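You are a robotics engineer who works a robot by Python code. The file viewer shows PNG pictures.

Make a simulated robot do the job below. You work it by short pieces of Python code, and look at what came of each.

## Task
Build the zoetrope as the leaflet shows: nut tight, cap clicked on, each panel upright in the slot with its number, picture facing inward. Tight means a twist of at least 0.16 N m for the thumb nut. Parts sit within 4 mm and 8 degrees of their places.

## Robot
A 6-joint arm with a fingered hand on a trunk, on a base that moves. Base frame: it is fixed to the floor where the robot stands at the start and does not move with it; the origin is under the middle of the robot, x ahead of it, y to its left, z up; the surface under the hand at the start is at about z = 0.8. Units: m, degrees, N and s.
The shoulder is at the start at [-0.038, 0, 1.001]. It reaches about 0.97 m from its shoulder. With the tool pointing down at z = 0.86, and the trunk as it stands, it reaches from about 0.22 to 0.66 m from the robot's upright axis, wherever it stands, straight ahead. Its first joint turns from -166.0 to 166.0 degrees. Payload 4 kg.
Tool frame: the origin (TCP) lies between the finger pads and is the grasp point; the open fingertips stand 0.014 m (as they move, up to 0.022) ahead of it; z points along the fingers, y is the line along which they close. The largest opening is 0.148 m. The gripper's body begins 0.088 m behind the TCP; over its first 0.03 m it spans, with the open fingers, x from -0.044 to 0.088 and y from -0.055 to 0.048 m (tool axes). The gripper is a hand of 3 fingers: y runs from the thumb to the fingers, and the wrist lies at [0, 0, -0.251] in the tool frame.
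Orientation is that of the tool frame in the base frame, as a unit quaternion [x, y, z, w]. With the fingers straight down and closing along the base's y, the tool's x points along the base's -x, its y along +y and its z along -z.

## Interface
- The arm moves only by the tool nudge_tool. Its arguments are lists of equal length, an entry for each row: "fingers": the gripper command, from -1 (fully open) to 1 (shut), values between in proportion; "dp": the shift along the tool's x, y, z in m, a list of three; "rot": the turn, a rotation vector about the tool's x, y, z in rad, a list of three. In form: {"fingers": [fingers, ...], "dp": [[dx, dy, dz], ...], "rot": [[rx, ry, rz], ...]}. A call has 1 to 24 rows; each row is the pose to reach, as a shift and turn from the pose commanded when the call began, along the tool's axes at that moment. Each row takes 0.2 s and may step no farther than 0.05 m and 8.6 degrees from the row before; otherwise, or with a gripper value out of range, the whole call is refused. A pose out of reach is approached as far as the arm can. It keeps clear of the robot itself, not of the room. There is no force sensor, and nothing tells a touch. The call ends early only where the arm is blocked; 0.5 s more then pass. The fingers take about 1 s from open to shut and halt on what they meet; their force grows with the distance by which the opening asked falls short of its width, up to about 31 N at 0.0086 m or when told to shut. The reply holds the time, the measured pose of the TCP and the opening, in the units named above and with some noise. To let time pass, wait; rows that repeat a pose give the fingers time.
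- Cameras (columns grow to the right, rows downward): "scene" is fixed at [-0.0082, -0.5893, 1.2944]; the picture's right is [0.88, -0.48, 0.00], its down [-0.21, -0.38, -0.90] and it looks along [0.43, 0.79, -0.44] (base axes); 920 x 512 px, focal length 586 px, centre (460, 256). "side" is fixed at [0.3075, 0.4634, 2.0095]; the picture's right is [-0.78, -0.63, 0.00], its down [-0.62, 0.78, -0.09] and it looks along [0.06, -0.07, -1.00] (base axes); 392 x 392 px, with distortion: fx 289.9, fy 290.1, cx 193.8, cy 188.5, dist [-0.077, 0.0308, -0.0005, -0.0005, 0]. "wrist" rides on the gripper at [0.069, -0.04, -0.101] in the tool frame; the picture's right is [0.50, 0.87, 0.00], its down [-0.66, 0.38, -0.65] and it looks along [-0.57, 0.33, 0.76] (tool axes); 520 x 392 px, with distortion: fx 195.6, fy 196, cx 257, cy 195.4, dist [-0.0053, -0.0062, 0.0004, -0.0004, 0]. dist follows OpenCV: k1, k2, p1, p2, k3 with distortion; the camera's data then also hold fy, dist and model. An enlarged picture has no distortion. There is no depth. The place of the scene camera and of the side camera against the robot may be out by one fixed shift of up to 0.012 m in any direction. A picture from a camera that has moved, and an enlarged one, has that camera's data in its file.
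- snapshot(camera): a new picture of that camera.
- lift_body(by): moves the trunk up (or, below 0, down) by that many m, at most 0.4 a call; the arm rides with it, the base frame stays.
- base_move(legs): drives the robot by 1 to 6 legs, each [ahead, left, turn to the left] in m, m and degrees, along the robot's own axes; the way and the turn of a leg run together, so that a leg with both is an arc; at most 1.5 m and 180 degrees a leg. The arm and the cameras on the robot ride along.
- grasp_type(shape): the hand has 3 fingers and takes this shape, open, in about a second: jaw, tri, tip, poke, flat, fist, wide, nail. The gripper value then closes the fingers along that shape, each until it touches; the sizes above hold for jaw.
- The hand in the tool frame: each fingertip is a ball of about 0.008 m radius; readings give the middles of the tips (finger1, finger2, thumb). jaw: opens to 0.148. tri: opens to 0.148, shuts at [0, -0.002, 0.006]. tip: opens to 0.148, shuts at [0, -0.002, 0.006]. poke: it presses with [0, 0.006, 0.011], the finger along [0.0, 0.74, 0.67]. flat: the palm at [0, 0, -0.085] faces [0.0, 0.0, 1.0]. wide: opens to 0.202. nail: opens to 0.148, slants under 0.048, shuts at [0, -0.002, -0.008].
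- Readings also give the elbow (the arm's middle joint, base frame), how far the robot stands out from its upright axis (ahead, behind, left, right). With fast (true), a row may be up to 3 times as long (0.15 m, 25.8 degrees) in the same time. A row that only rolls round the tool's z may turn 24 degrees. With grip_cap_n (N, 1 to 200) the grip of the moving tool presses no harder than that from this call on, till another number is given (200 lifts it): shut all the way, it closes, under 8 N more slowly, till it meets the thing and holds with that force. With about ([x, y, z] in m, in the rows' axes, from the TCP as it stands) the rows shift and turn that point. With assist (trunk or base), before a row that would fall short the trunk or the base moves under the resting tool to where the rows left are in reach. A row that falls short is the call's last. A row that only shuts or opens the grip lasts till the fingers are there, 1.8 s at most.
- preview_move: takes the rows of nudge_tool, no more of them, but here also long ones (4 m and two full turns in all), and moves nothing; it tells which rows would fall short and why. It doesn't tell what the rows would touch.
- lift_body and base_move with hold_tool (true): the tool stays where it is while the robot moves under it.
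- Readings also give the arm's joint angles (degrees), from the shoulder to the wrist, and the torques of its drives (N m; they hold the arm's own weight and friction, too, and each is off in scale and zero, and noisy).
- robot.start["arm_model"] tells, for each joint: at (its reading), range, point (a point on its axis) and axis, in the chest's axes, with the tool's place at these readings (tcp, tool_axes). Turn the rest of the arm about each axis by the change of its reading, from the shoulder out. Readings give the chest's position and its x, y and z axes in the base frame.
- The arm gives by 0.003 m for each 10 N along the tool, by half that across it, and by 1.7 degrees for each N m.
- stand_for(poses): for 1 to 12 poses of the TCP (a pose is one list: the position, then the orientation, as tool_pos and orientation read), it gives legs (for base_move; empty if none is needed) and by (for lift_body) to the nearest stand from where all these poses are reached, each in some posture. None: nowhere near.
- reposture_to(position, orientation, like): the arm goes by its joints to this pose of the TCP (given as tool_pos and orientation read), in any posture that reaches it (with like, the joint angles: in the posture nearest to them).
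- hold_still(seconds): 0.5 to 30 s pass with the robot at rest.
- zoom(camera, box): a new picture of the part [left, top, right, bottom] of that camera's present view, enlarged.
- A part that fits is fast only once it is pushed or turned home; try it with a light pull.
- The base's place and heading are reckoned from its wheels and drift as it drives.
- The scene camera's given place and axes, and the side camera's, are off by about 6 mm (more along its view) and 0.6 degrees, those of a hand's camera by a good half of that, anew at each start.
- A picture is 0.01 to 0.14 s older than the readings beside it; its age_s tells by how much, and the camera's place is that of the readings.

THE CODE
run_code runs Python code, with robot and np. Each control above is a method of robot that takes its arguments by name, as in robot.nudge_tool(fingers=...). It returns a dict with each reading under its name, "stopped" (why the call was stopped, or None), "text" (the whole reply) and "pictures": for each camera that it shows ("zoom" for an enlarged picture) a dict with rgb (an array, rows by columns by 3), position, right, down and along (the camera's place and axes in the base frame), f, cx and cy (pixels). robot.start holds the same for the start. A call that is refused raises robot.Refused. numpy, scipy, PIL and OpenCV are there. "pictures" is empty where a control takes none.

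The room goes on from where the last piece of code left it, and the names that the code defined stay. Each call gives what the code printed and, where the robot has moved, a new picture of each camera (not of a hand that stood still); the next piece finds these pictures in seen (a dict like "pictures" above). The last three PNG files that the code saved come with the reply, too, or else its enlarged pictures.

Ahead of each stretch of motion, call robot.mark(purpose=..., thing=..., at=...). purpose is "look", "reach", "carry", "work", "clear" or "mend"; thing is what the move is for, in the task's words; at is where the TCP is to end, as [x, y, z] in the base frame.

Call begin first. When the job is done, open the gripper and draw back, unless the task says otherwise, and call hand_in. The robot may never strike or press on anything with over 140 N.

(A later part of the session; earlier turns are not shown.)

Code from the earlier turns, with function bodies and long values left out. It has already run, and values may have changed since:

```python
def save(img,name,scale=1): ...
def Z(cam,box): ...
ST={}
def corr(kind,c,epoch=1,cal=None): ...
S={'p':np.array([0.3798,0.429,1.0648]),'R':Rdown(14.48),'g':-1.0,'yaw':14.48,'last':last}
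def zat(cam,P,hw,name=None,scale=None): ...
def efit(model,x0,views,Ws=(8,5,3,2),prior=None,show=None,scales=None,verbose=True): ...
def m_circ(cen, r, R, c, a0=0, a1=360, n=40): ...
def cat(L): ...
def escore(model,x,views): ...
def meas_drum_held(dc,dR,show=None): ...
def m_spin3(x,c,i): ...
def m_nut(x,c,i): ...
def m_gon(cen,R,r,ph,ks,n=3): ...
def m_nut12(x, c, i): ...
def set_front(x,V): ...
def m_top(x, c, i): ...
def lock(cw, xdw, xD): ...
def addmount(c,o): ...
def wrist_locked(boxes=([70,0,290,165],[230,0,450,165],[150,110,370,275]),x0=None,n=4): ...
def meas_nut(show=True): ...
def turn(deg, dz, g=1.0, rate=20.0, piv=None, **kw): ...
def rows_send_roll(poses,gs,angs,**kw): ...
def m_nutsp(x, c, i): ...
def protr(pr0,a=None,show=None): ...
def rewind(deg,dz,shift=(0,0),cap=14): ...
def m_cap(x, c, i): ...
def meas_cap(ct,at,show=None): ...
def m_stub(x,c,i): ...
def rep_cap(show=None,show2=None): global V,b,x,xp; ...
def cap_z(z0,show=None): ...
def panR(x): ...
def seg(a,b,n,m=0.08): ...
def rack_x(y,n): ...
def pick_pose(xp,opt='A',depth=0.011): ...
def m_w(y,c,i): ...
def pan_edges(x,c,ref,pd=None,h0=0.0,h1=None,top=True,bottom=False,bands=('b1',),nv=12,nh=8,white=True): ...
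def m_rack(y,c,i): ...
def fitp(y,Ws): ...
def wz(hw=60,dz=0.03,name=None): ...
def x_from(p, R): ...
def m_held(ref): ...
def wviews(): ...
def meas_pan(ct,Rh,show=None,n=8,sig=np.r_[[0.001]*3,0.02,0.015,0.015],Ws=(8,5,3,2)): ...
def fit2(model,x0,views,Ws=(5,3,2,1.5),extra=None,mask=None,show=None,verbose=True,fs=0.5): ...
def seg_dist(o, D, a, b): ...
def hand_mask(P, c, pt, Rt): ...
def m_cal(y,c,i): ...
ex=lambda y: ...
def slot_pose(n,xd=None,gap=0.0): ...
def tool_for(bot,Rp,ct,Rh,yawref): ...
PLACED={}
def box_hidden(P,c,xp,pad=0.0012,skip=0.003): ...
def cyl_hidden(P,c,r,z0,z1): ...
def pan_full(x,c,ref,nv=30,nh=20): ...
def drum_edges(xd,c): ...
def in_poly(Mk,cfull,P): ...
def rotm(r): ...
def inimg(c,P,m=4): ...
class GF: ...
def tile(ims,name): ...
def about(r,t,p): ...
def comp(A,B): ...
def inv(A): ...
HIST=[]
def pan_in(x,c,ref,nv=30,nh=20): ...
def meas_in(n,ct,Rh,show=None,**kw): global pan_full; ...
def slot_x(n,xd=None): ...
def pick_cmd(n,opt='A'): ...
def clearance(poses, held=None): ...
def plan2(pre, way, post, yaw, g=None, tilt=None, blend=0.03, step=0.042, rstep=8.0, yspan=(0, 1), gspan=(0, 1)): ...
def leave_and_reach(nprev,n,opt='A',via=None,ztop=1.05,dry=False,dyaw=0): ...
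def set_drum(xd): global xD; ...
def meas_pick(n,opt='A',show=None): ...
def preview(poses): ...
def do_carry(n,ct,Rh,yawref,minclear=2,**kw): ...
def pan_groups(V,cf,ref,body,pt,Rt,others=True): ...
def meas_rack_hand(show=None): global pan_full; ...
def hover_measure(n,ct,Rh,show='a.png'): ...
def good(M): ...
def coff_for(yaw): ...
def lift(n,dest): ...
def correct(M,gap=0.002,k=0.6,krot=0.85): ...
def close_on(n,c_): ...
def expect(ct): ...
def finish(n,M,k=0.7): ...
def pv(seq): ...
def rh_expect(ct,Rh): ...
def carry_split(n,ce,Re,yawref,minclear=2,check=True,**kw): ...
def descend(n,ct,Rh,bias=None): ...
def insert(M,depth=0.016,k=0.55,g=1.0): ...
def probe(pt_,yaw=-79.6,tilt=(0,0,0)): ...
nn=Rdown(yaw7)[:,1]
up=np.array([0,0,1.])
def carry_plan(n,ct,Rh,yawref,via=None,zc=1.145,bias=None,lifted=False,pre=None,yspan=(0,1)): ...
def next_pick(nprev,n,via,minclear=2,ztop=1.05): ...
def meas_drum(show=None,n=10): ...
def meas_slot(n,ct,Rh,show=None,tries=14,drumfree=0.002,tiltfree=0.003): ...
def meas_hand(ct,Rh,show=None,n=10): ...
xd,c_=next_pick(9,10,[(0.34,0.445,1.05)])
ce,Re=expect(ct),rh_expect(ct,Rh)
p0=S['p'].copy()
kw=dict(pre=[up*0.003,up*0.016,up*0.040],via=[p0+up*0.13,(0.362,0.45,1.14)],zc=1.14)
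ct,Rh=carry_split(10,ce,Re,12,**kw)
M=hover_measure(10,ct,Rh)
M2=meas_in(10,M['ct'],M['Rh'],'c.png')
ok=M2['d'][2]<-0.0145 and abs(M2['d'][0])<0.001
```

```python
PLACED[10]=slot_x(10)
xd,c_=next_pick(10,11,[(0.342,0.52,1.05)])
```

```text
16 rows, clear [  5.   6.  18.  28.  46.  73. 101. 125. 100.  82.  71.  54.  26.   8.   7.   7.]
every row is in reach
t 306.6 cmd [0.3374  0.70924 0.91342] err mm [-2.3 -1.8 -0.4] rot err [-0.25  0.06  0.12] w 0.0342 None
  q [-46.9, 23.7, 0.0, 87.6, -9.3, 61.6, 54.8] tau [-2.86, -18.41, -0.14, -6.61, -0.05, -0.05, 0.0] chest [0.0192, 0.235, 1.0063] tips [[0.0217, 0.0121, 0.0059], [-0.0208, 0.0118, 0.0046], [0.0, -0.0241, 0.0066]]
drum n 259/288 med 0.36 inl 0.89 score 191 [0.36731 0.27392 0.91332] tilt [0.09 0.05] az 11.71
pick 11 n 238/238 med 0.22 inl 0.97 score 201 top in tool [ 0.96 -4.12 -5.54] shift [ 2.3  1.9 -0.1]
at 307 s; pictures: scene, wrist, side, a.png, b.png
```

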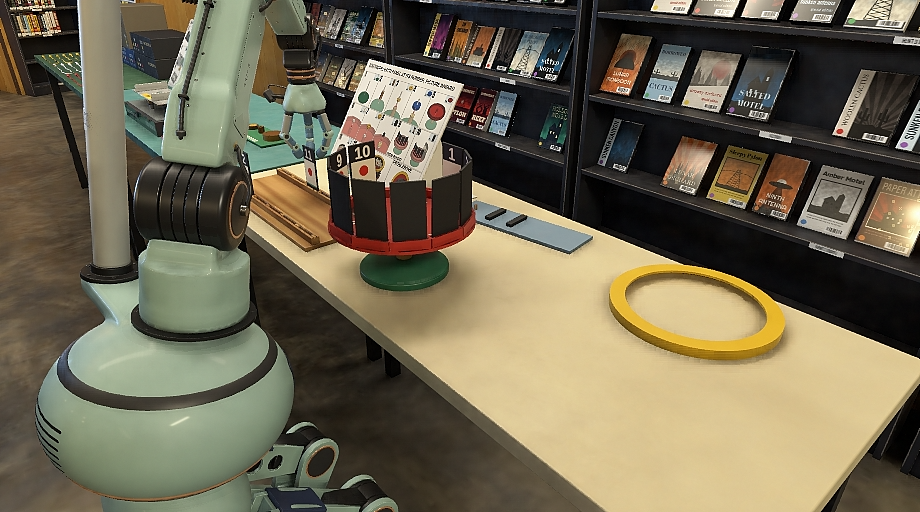

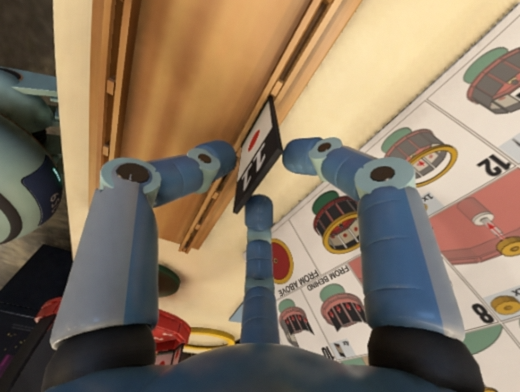

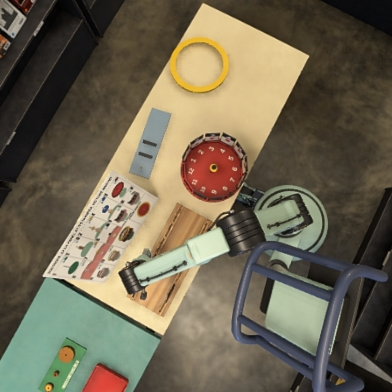

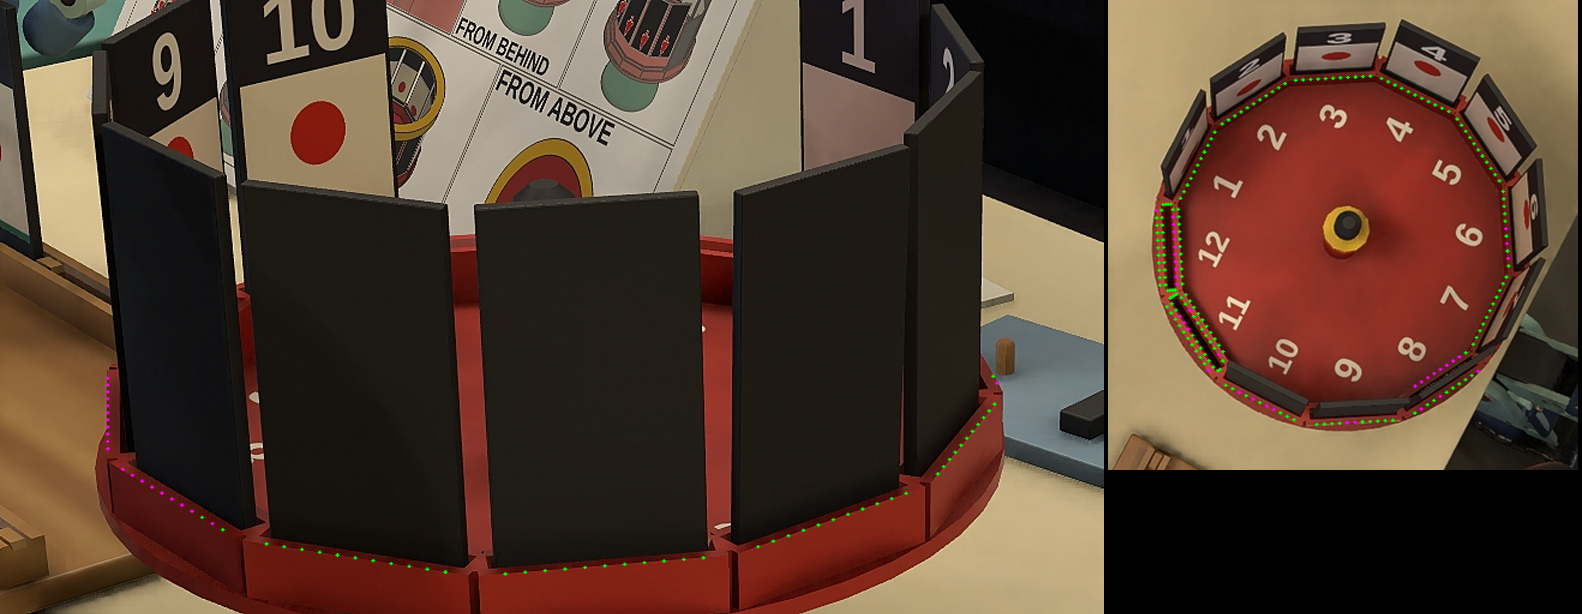

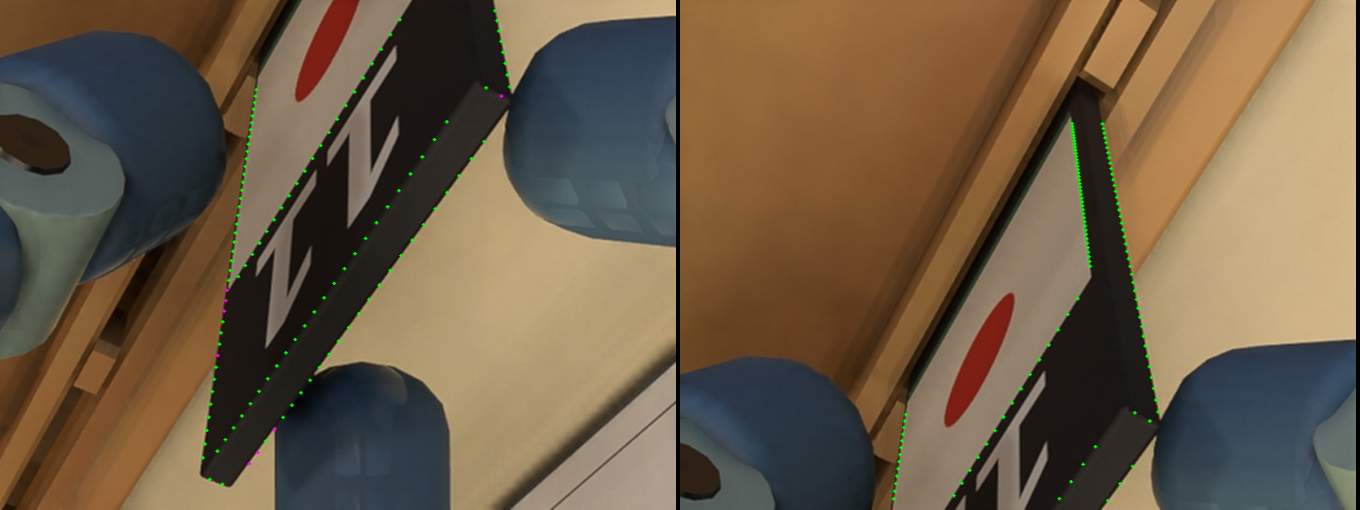

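```python
set_drum(xd)
o=close_on(11,c_); ct,Rh=meas_rack_hand(); ce,Re=expect(ct),rh_expect(ct,Rh); p0=S['p'].copy()
kw=dict(pre=[up*0.003,up*0.016,up*0.040],via=[p0+up*0.09,(0.375,0.50,1.14)],zc=1.14)
ct,Rh=carry_split(11,ce,Re,-18,**kw); M=hover_measure(11,ct,Rh); HIST.append((11,M)); print(good(M))
```

```text
t 308.1 cmd [0.3374  0.70924 0.91342] err mm [-2.3 -1.9 -0.1] rot err [-0.18  0.15  0.12] w 0.0064 None
  q [-46.9, 23.6, 0.0, 87.6, -9.3, 61.5, 54.8] tau [-2.44, -18.06, -0.06, -6.79, 0.01, -0.04, -0.02] chest [0.0192, 0.2349, 1.0063] tips [[0.0107, 0.0068, 0.0065], [-0.0087, 0.0055, 0.0071], [0.0003, -0.0115, 0.0055]]
n 201/210 med 0.16 inl 0.98 score 177 in hand [ 0.11 -3.66 -5.87] [ 0.26  0.17 -0.57] bottom [  0.44  -4.16 103.93]
18 rows, yaw -19.1 clear [125. 125. 125. 123. 124. 132. 152. 153. 121.  91.  66.  41.  20.  10.   8.   6.   6.   4.]
every row is in reach
t 311.2 cmd [0.40934 0.38555 1.128  ] err mm [-3.2 -0.6  2.8] rot err [0.23 0.11 0.17] w 0.005 None
  q [-10.2, -10.7, 0.0, 94.9, -3.2, 85.2, -46.4] tau [-0.41, -9.39, -0.05, -7.68, -0.07, 0.1, -0.01] chest [0.0193, 0.235, 1.0063] tips [[0.0062, 0.0047, 0.0039], [-0.0051, 0.0052, 0.0047], [0.0006, -0.0097, 0.006]]
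n 236/248 med 0.20 inl 0.96 score 205 in hand [ 0.53 -4.9  -7.42] [-1.67 -0.51  0.8 ] bottom [ -0.47  -1.71 102.33]
t 312.7 cmd [0.40465 0.38751 1.0201 ] err mm [-0.8 -0.8  0.4] rot err [-0.12 -0.01 -0.  ] w 0.005 None
  q [-9.6, -8.0, 0.0, 110.1, -3.0, 68.4, -47.4] tau [-0.48, -10.02, 0.01, -6.86, -0.03, -0.05, 0.01] chest [0.0192, 0.2349, 1.0063] tips [[0.0062, 0.0047, 0.0039], [-0.0052, 0.0025, 0.0057], [0.0001, -0.0113, 0.0061]]
n 234/246 med 0.15 inl 0.94 score 209 in hand [ 0.5 -5.1 -7.2] [-1.67 -0.68  0.85] bottom [ -0.83  -1.9  102.55]
n 562/585 med 0.18 inl 0.91 score 462 | slot 11 bottom off (inward,along,up) mm [0.44 0.76 3.43] turn in slot axes [ 0.19 -0.01 -0.09]
  cam shift [-0.3 -0.   0.5] [ 0.03 -0.03  0.02] drum turn,tilt [-0.01 -0.09 -0.03] in hand [ 0.51 -5.09 -7.16] [-1.68 -0.71  0.86] cmd-tool mm [-1.01  0.23  0.88]
True
at 313 s; pictures: scene, wrist, side, a.png
```

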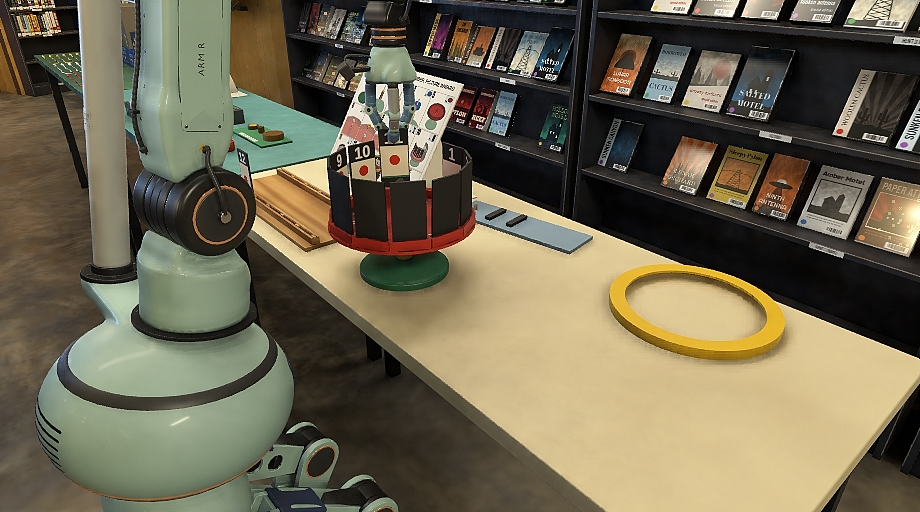

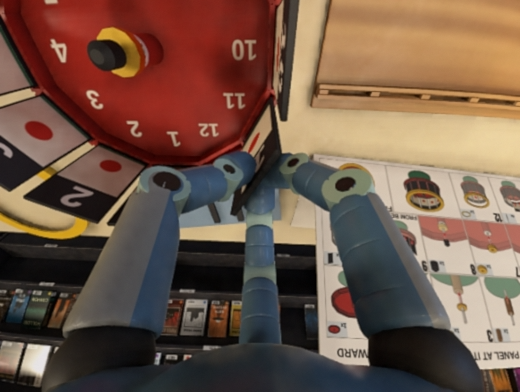

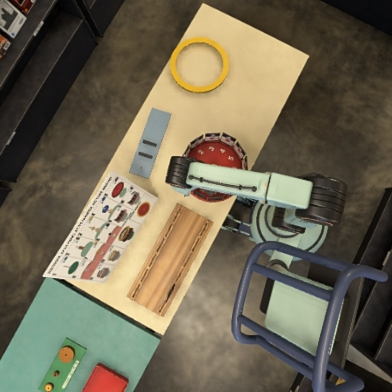

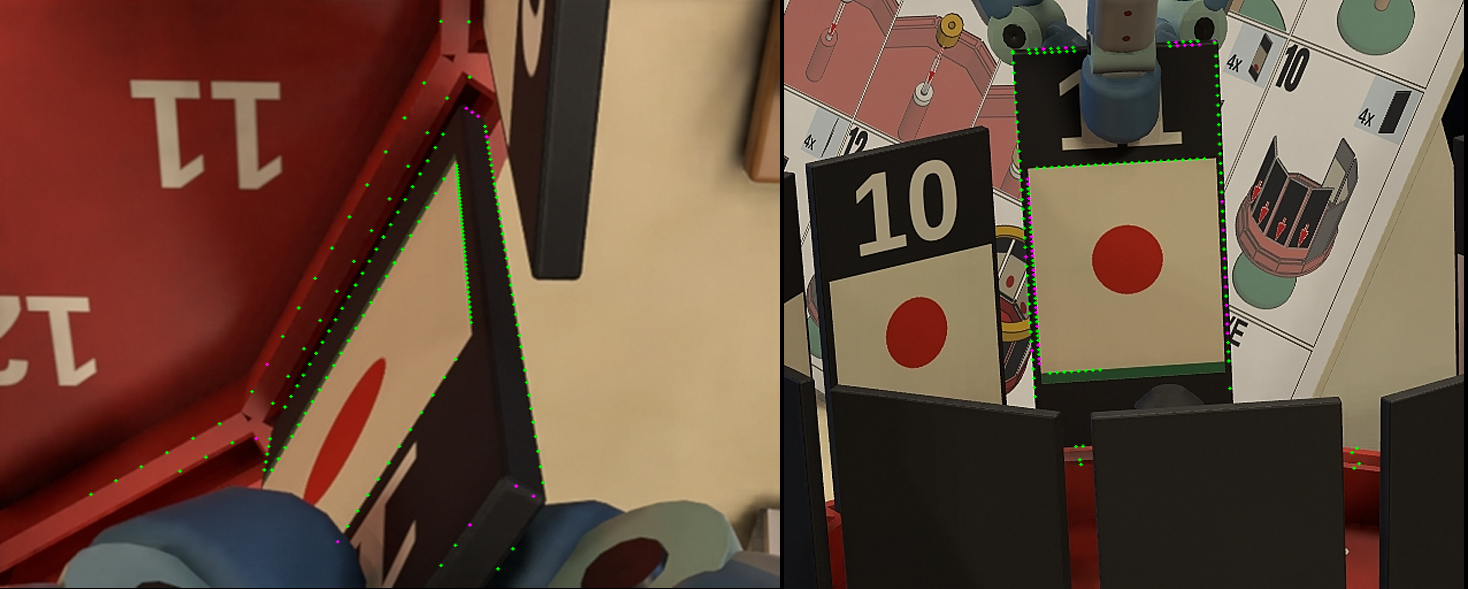

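```python
o=insert(M,0.0161,k=0.5); M2=meas_in(11,M['ct'],M['Rh'],'c.png')
ok=M2['d'][2]<-0.0145 and abs(M2['d'][0])<0.001; print(ok)
```

```text
t 314.2 cmd [0.40428 0.38763 1.00057] err mm [-1.9 -1.3 -0.7] rot err [-0.12 -0.01 -0.  ] w 0.005 None
  q [-9.7, -7.1, 0.0, 112.4, -3.1, 65.2, -47.1] tau [-0.37, -10.78, 0.09, -6.66, -0.04, 0.07, -0.05] chest [0.0191, 0.2349, 1.0063] tips [[0.0054, 0.003, 0.0037], [-0.0052, 0.0025, 0.0057], [0.0001, -0.0113, 0.0061]]
n 200/211 med 0.16 inl 0.94 score 176 in hand [ 0.54 -5.29 -6.98] [-1.6  -0.52  0.47] bottom [ -0.48  -2.24 102.77]
n 430/456 med 0.22 inl 0.91 score 343 | slot 11 bottom off (inward,along,up) mm [  0.43  -0.76 -15.79] turn in slot axes [0.06 0.11 0.07]
  cam shift [1.5 1.1 1.8] [-0.03  0.11  0.27] drum turn,tilt [ 0.11 -0.15 -0.04] in hand [ 0.59 -5.31 -6.98] [-1.61 -0.56  0.45] cmd-tool mm [-0.02 -0.23  0.51]
True
at 314 s; pictures: scene, wrist, side, c.png
```

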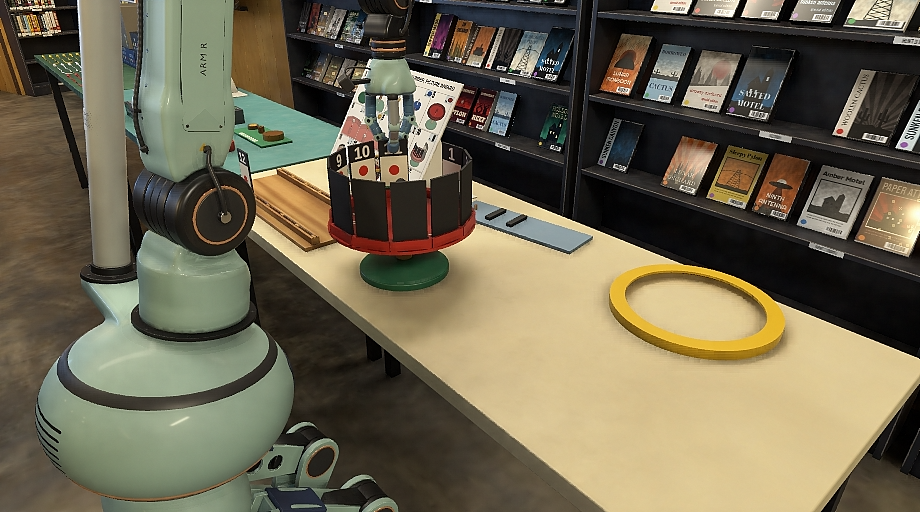

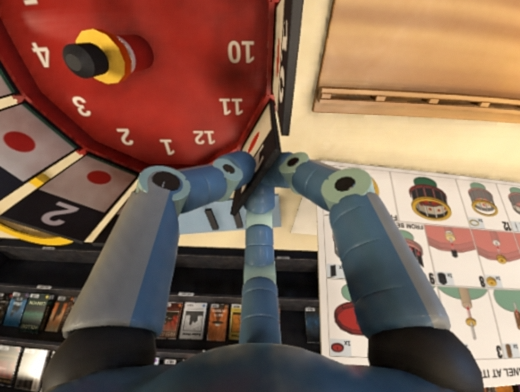

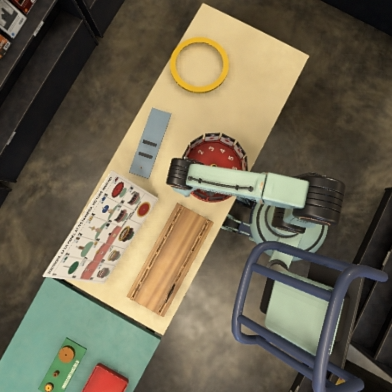

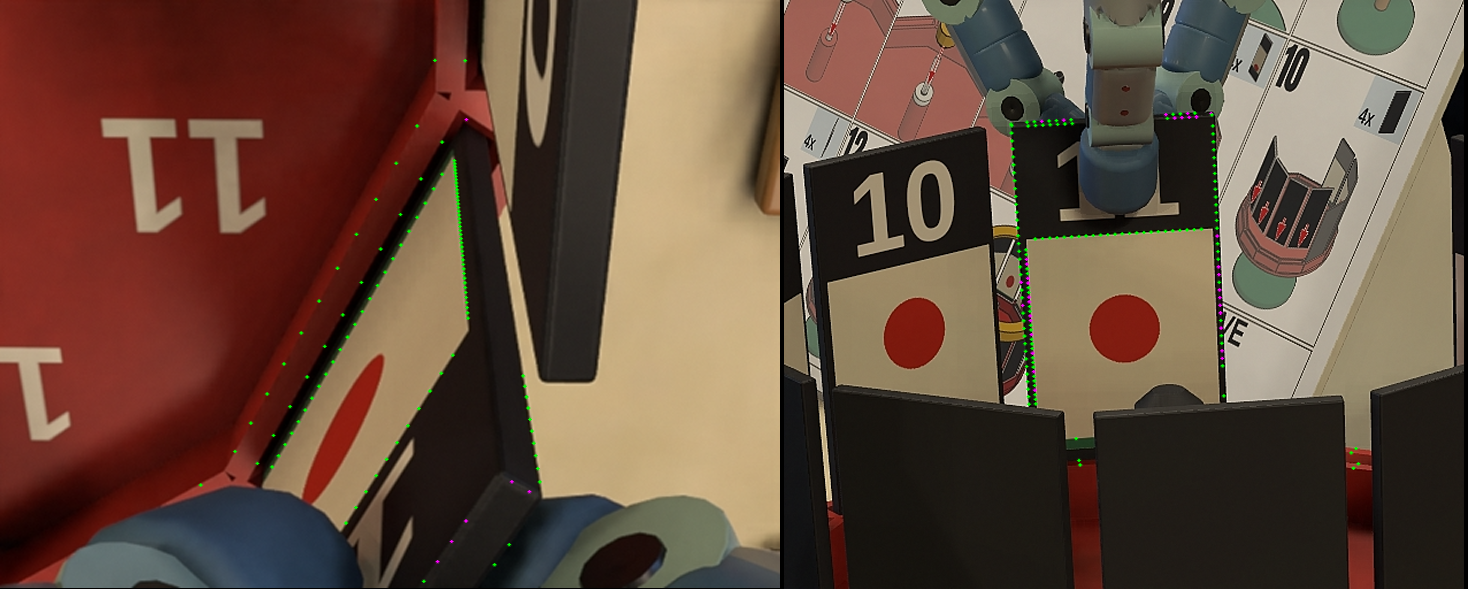

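```python
PLACED[11]=slot_x(11)
xd,c_=next_pick(11,12,[(0.36,0.50,1.05),(0.275,0.71,1.0)])
```

```text
16 rows, clear [  5.   6.  18.  30.  55.  91. 129. 160. 129.  99.  71.  58.  26.   8.   7.   7.]
every row is in reach
t 319.1 cmd [0.20155 0.75538 0.91342] err mm [-0.7 -1.9  0.3] rot err [-0.1   0.23  0.28] w 0.0338 None
  q [-62.4, 23.8, 0.0, 91.2, -11.3, 60.3, 71.4] tau [-2.69, -18.57, -0.12, -6.51, 0.06, -0.1, -0.08] chest [0.0192, 0.2349, 1.0063] tips [[0.0206, 0.0123, 0.0062], [-0.0217, 0.0122, 0.0055], [0.0, -0.0247, 0.0056]]
drum n 208/241 med 0.27 inl 0.90 score 159 [0.36729 0.2739  0.91332] tilt [0.09 0.04] az 12.17
pick 12 n 238/241 med 0.21 inl 0.97 score 195 top in tool [ 1.99 -3.8  -4.86] shift [ 1.6 -0.5 -0.5]
at 319 s; pictures: scene, wrist, side, a.png, b.png
```

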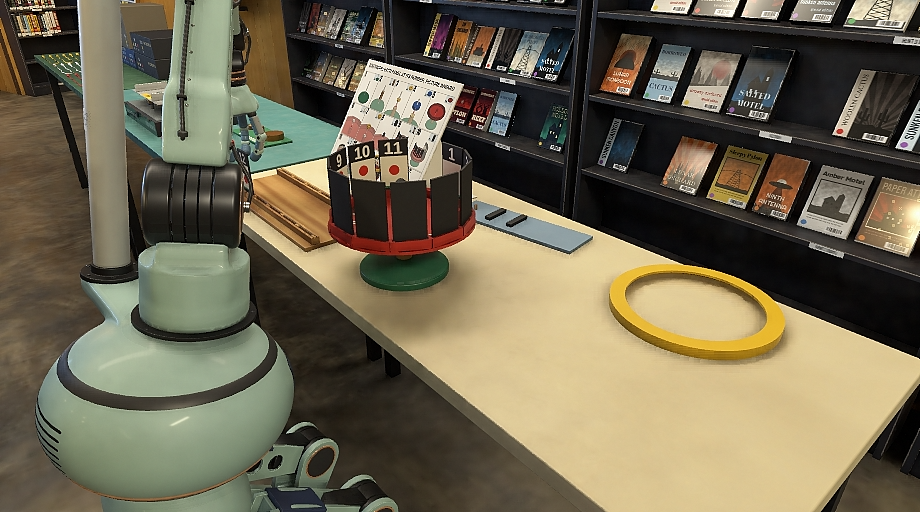

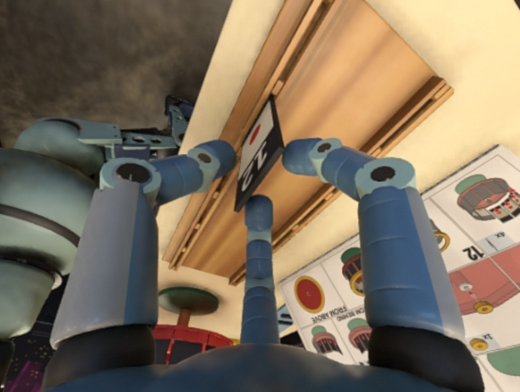

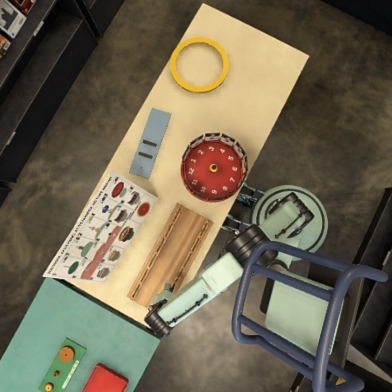

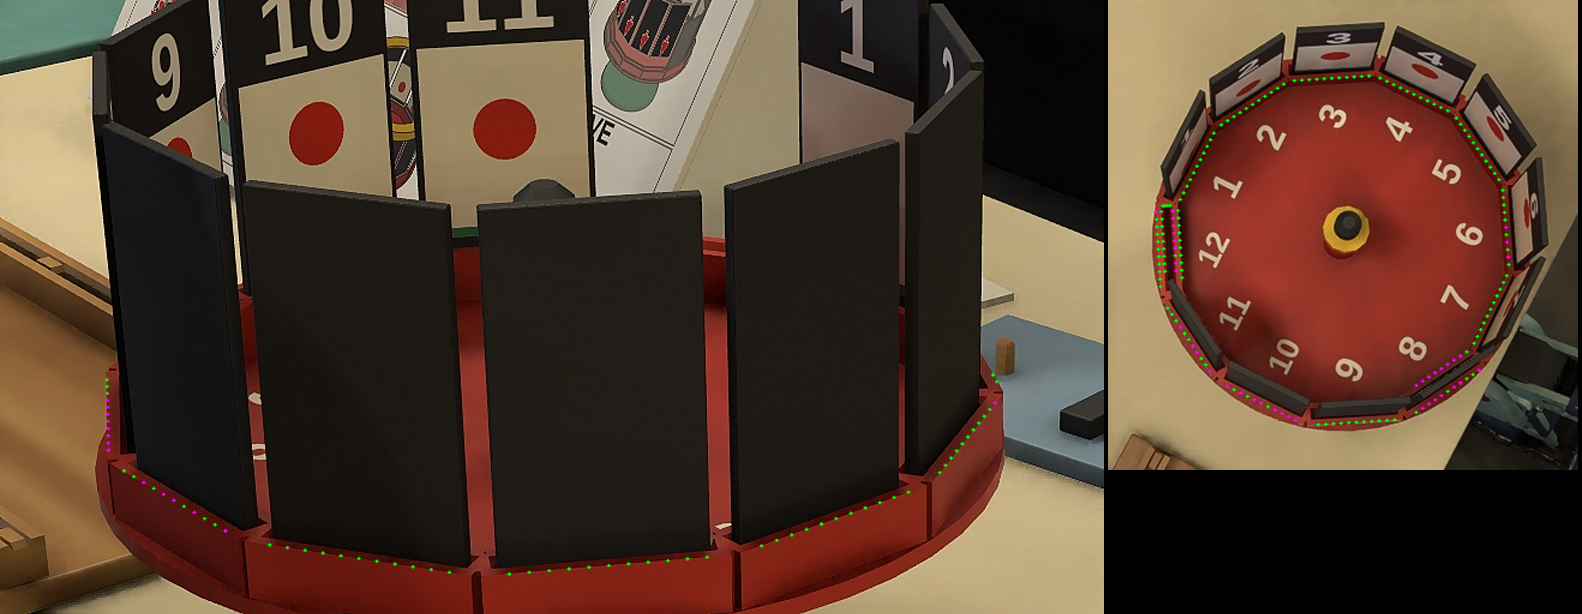

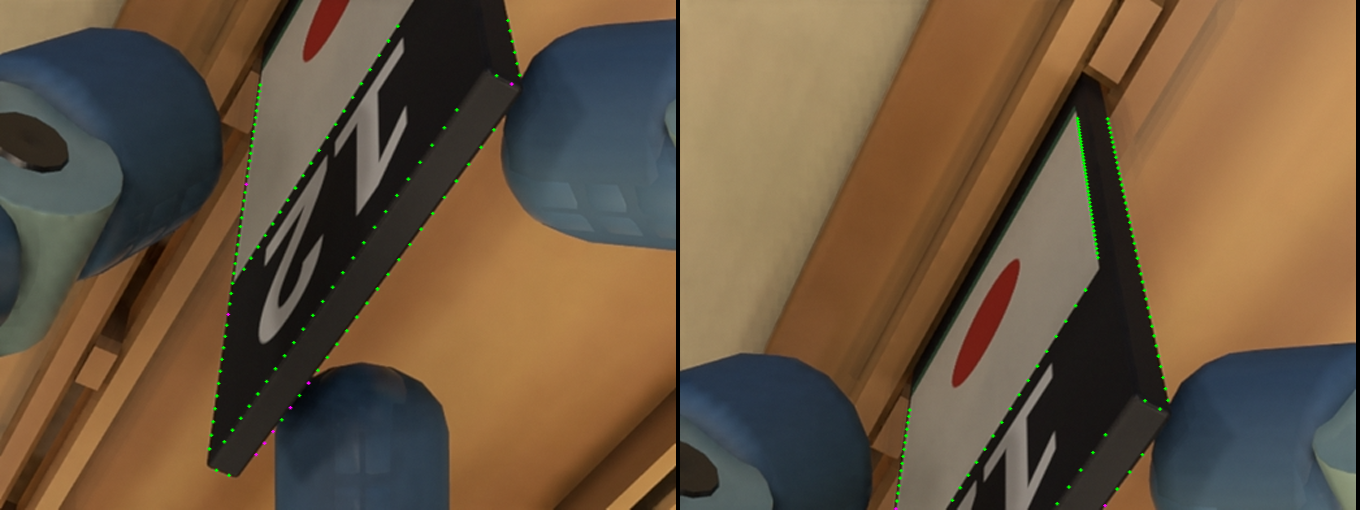

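```python
set_drum(xd); C0=np.array([0.0002,0.0009,0.0007])
o=close_on(12,c_); ct,Rh=meas_rack_hand(); ce,Re=expect(ct),rh_expect(ct,Rh); p0=S['p'].copy()
kw=dict(pre=[up*0.003,up*0.016,up*0.036+nn*0.002],via=[p0+up*0.07+nn*0.02,(0.30,0.66,1.05),(0.39,0.48,1.14)],zc=1.14)
ct,Rh=carry_split(12,ce,Re,-48,**kw); M=hover_measure(12,ct,Rh); HIST.append((12,M)); print(good(M))
```

```text
t 320.6 cmd [0.20155 0.75538 0.91342] err mm [-0.7 -1.7  0.7] rot err [-0.1   0.23  0.44] w 0.0056 None
  q [-62.4, 23.8, 0.0, 91.2, -11.3, 60.3, 71.4] tau [-2.97, -17.71, 0.04, -6.84, 0.02, -0.08, -0.01] chest [0.0192, 0.2349, 1.0063] tips [[0.0083, 0.0047, 0.0069], [-0.0087, 0.0062, 0.0061], [0.0, -0.0134, 0.006]]
n 189/210 med 0.16 inl 0.95 score 167 in hand [ 2.45 -4.53 -5.2 ] [-0.4  -0.31  0.01] bottom [  1.85  -3.77 104.59]
21 rows, yaw -48.0 clear [351. 351. 351. 339. 307. 273. 241. 209. 179. 143. 109.  79.  56.  36.  31.  18.   5.   4.   3.   3.   3.]
every row is in reach
t 324.3 cmd [0.46035 0.35624 1.128  ] err mm [-1.8 -0.5  1.8] rot err [0.02 0.01 0.12] w 0.0051 None
  q [-2.0, -4.2, 0.0, 87.2, -1.5, 86.9, -25.5] tau [-0.17, -12.08, -0.24, -7.14, -0.01, -0.01, -0.02] chest [0.0191, 0.2349, 1.0063] tips [[0.0057, 0.0023, 0.0052], [-0.0058, 0.0027, 0.004], [-0.0003, -0.0113, 0.0054]]
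n 243/249 med 0.21 inl 0.97 score 213 in hand [ 2.13 -5.23 -6.64] [-1.45 -0.16 -0.57] bottom [  1.83  -2.46 103.12]
t 325.8 cmd [0.45673 0.35384 1.0211 ] err mm [-1.3 -1.7  0.8] rot err [0.08 0.08 0.08] w 0.0063 None
  q [-1.0, -2.8, 0.0, 103.2, -0.6, 69.7, -26.0] tau [-0.25, -12.07, 0.07, -7.0, -0.01, -0.02, -0.04] chest [0.0191, 0.2349, 1.0063] tips [[0.0057, 0.0023, 0.0052], [-0.0058, 0.0027, 0.004], [-0.0003, -0.0113, 0.0054]]
n 239/247 med 0.18 inl 0.98 score 212 in hand [ 2.07 -5.67 -6.9 ] [-1.03  0.11 -0.65] bottom [  2.28  -3.7  102.88]
n 546/580 med 0.21 inl 0.88 score 437 | slot 12 bottom off (inward,along,up) mm [ 1.6  -0.87  4.34] turn in slot axes [-0.52 -0.48  0.12]
  cam shift [-0.   0.4  1.2] [-0.11 -0.2   0.12] drum turn,tilt [-0.09 -0.01 -0.04] in hand [ 2.04 -5.65 -6.86] [-1.02  0.11 -0.65] cmd-tool mm [-1.07  1.3   0.55]
True
at 326 s; pictures: scene, wrist, side, a.png
```

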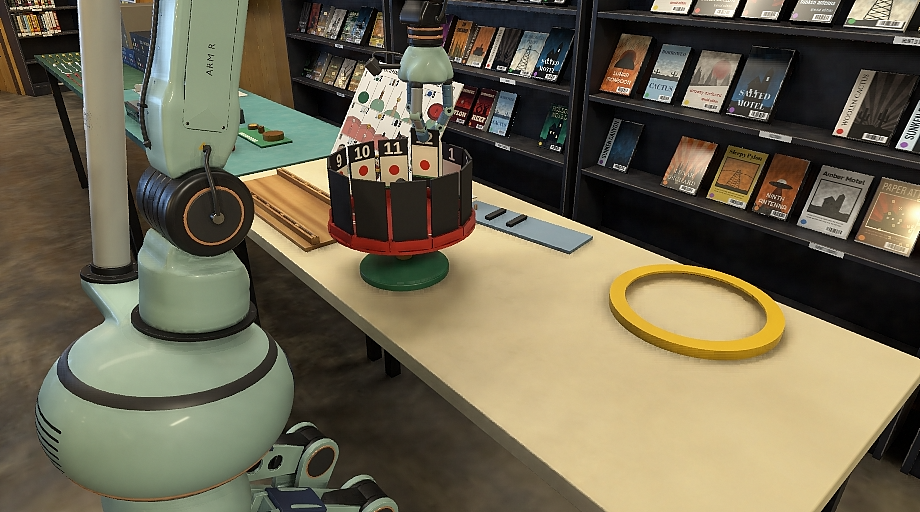

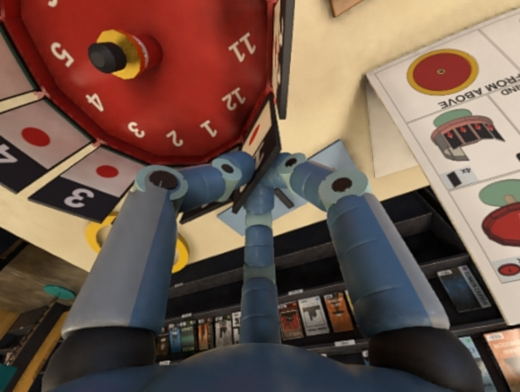

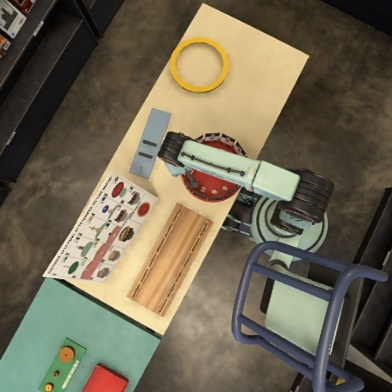

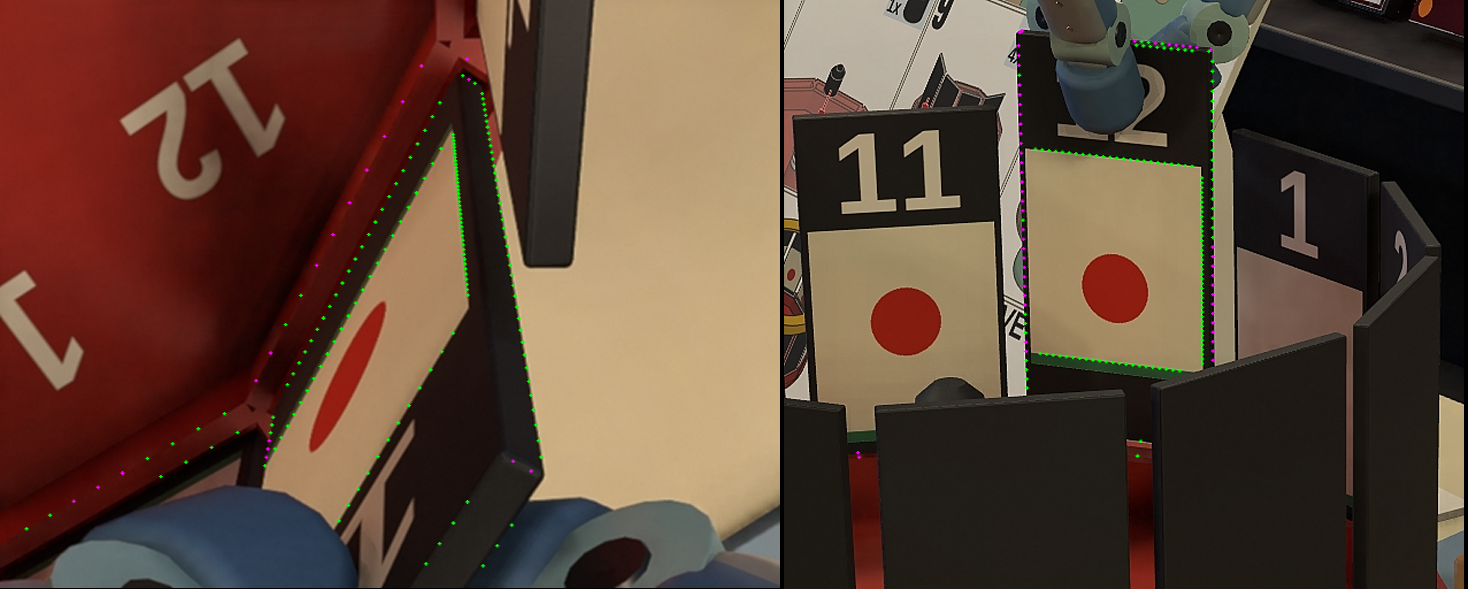

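```python
o=insert(M,0.0161,k=0.6); M2=meas_in(12,M['ct'],M['Rh'],'c.png')
ok=M2['d'][2]<-0.0145 and abs(M2['d'][0])<0.001; print(ok)
cs=corr('scene',zat('scene',np.array([0.70,-0.06,0.81]),100,'a.png')); cd=corr('side',zat('side',np.array([0.70,-0.06,0.81]),40,'b.png'))
```

```text
t 327.1 cmd [0.45778 0.35412 1.00066] err mm [-1.2 -2.  -0.4] rot err [0.08 0.08 0.08] w 0.0057 None
  q [-0.9, -1.6, 0.0, 105.2, -0.6, 66.4, -26.0] tau [0.06, -12.85, -0.07, -7.2, -0.02, 0.12, -0.03] chest [0.0191, 0.2349, 1.0063] tips [[0.0057, 0.0023, 0.0052], [-0.0058, 0.0027, 0.004], [-0.0003, -0.0113, 0.0054]]
n 201/207 med 0.17 inl 1.00 score 182 in hand [ 2.08 -5.7  -6.62] [-1.06  0.08 -0.47] bottom [  2.24  -3.67 103.17]
n 440/460 med 0.21 inl 0.90 score 356 | slot 12 bottom off (inward,along,up) mm [  0.3   -0.02 -16.18] turn in slot axes [-0.3  -0.16  0.02]
  cam shift [0.1 0.5 1.3] [-0.06  0.08  0.09] drum turn,tilt [-0.11 -0.05 -0.  ] in hand [ 2.07 -5.69 -6.57] [-1.06  0.04 -0.44] cmd-tool mm [-0.95  1.35  0.42]
True
at 327 s; pictures: scene, wrist, side, c.png, a.png, b.png
```

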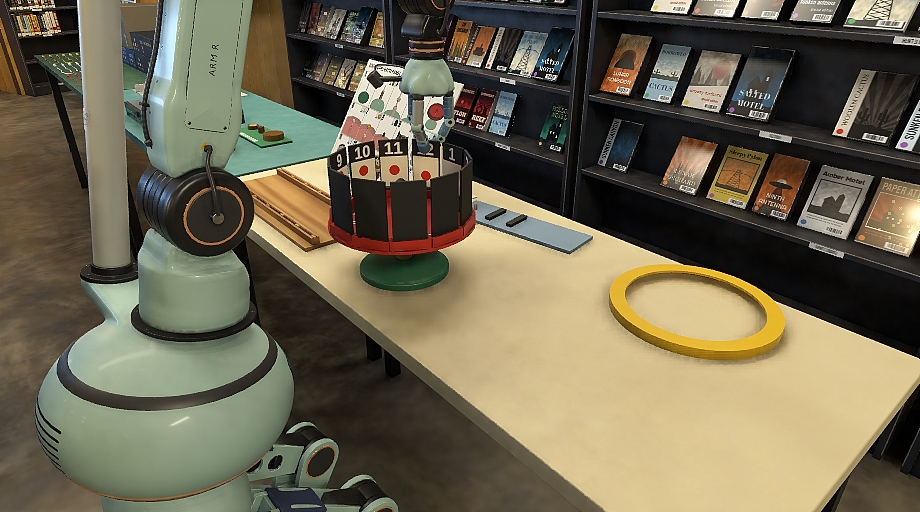

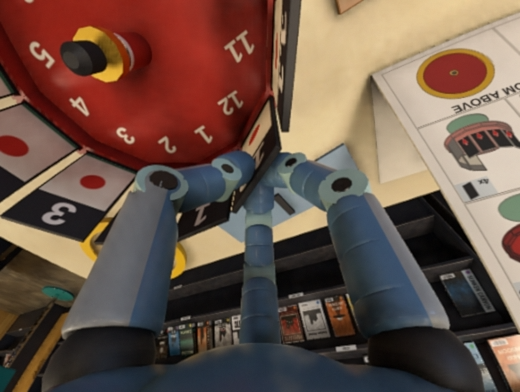

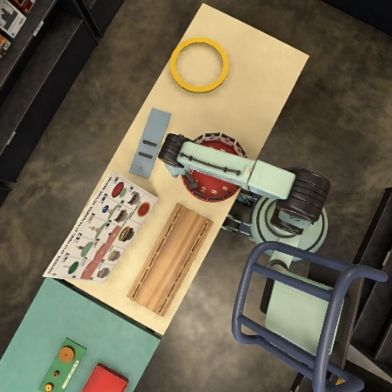

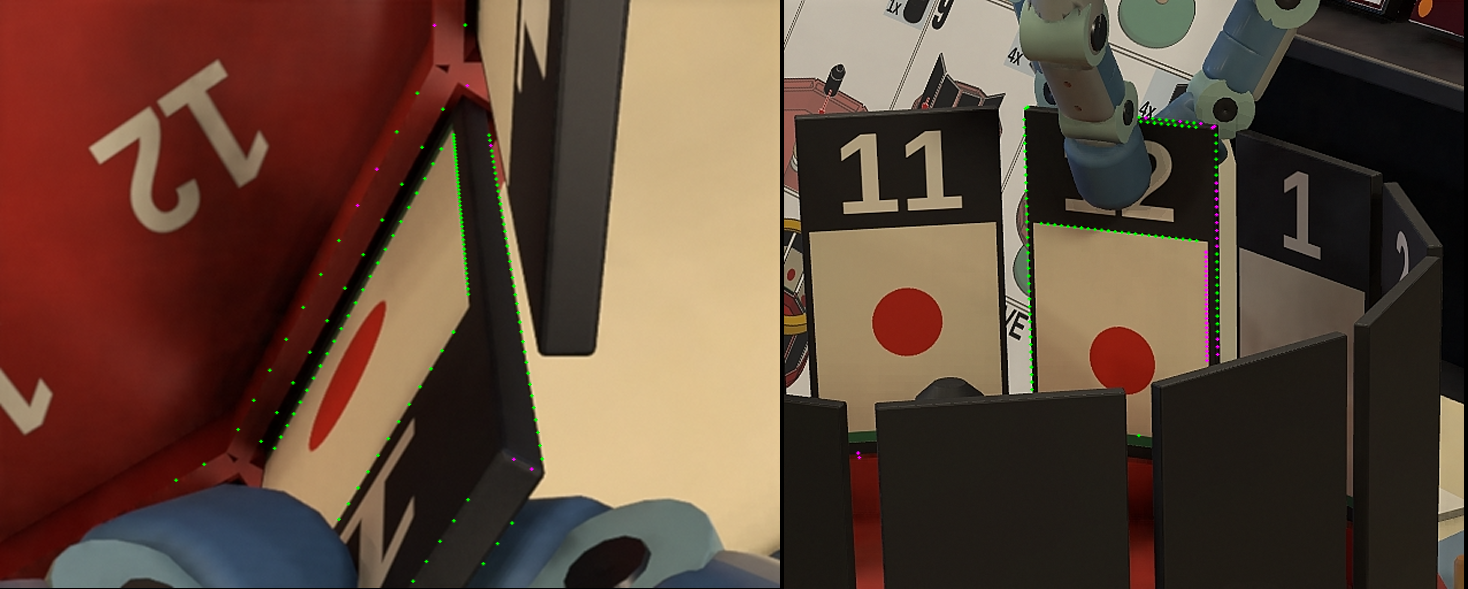

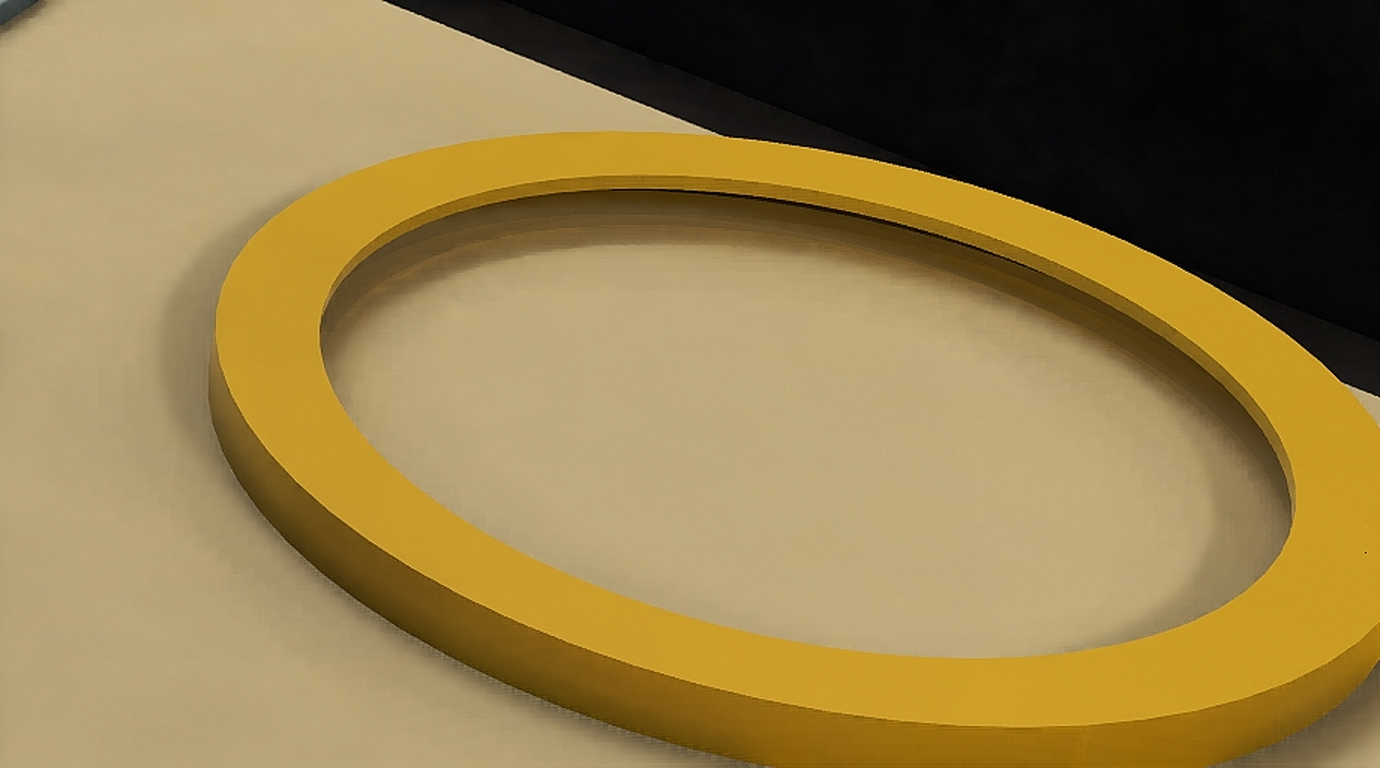

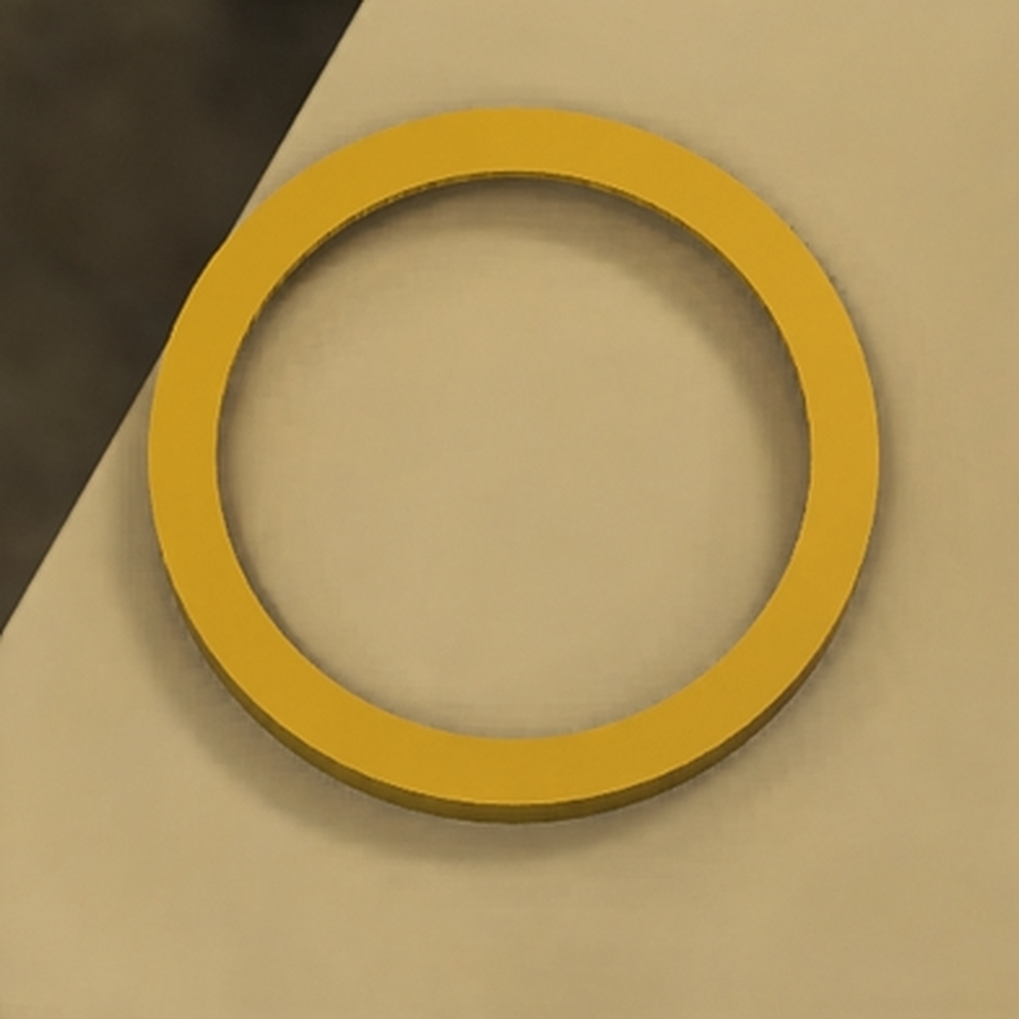

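```python
PLACED[12]=slot_x(12)
z1=Z('scene',[605,255,759,341]); z2=Z('scene',[640,280,794,366]); c1,c2=corr('scene',z1),corr('scene',z2)
def m_ring(y,c,i):
    cen=y[:3]; R=np.eye(3); ro,ri,h,tf=y[3:7]
    L=[m_circ(cen,ro,R,c,n=90),m_circ(cen,ri,R,c,n=90),m_circ(cen-[0,0,h],ro,R,c,-75,75,40),m_circ(cen-[0,0,tf],ri,R,c,115,245,30)]
    return cat(L)
yr=efit(m_ring,np.r_[0.70,-0.06,0.815,0.127,0.104,0.016,0.004],[c1,c2,cd],Ws=(25,15,8,5,3,2),show=[None,'b.png',None]); print(yr)
im=z1['rgb'][40:260,250:800].astype(float); save(np.clip(255*(im/255)**0.6,0,255).astype(np.uint8),'a.png',2.5)
zl=Z('scene',[325,105,425,160]) ; print([k for k in ST])
```

```text
fit: n [42, 28, 106] med 0.9 inl 0.59
[ 0.70099 -0.06506  0.81332  0.1216   0.1085   0.0133   0.00691]
['rackA', 'rackB', 'rackT1', 'rackT2', 'rackT3', 'hand', 'handT', 'w_sp', 'w_tray', 'w_hub', 'w2_leaf', 'h2', 'h2s', 'w2_tray', 'w2_rack', 'w2_rack2', 'w3', 's3', 'w3b', 'w4', 's4', 'w5', 's5', 'w6', 's6', 'drumS', 'drumT', 'w7', 's7', 'w7b', 'w7c', 'spS', 'spT', 'D_s', 'D_t', 'w8', 's8']
at 327 s; pictures: b.png, a.png
```

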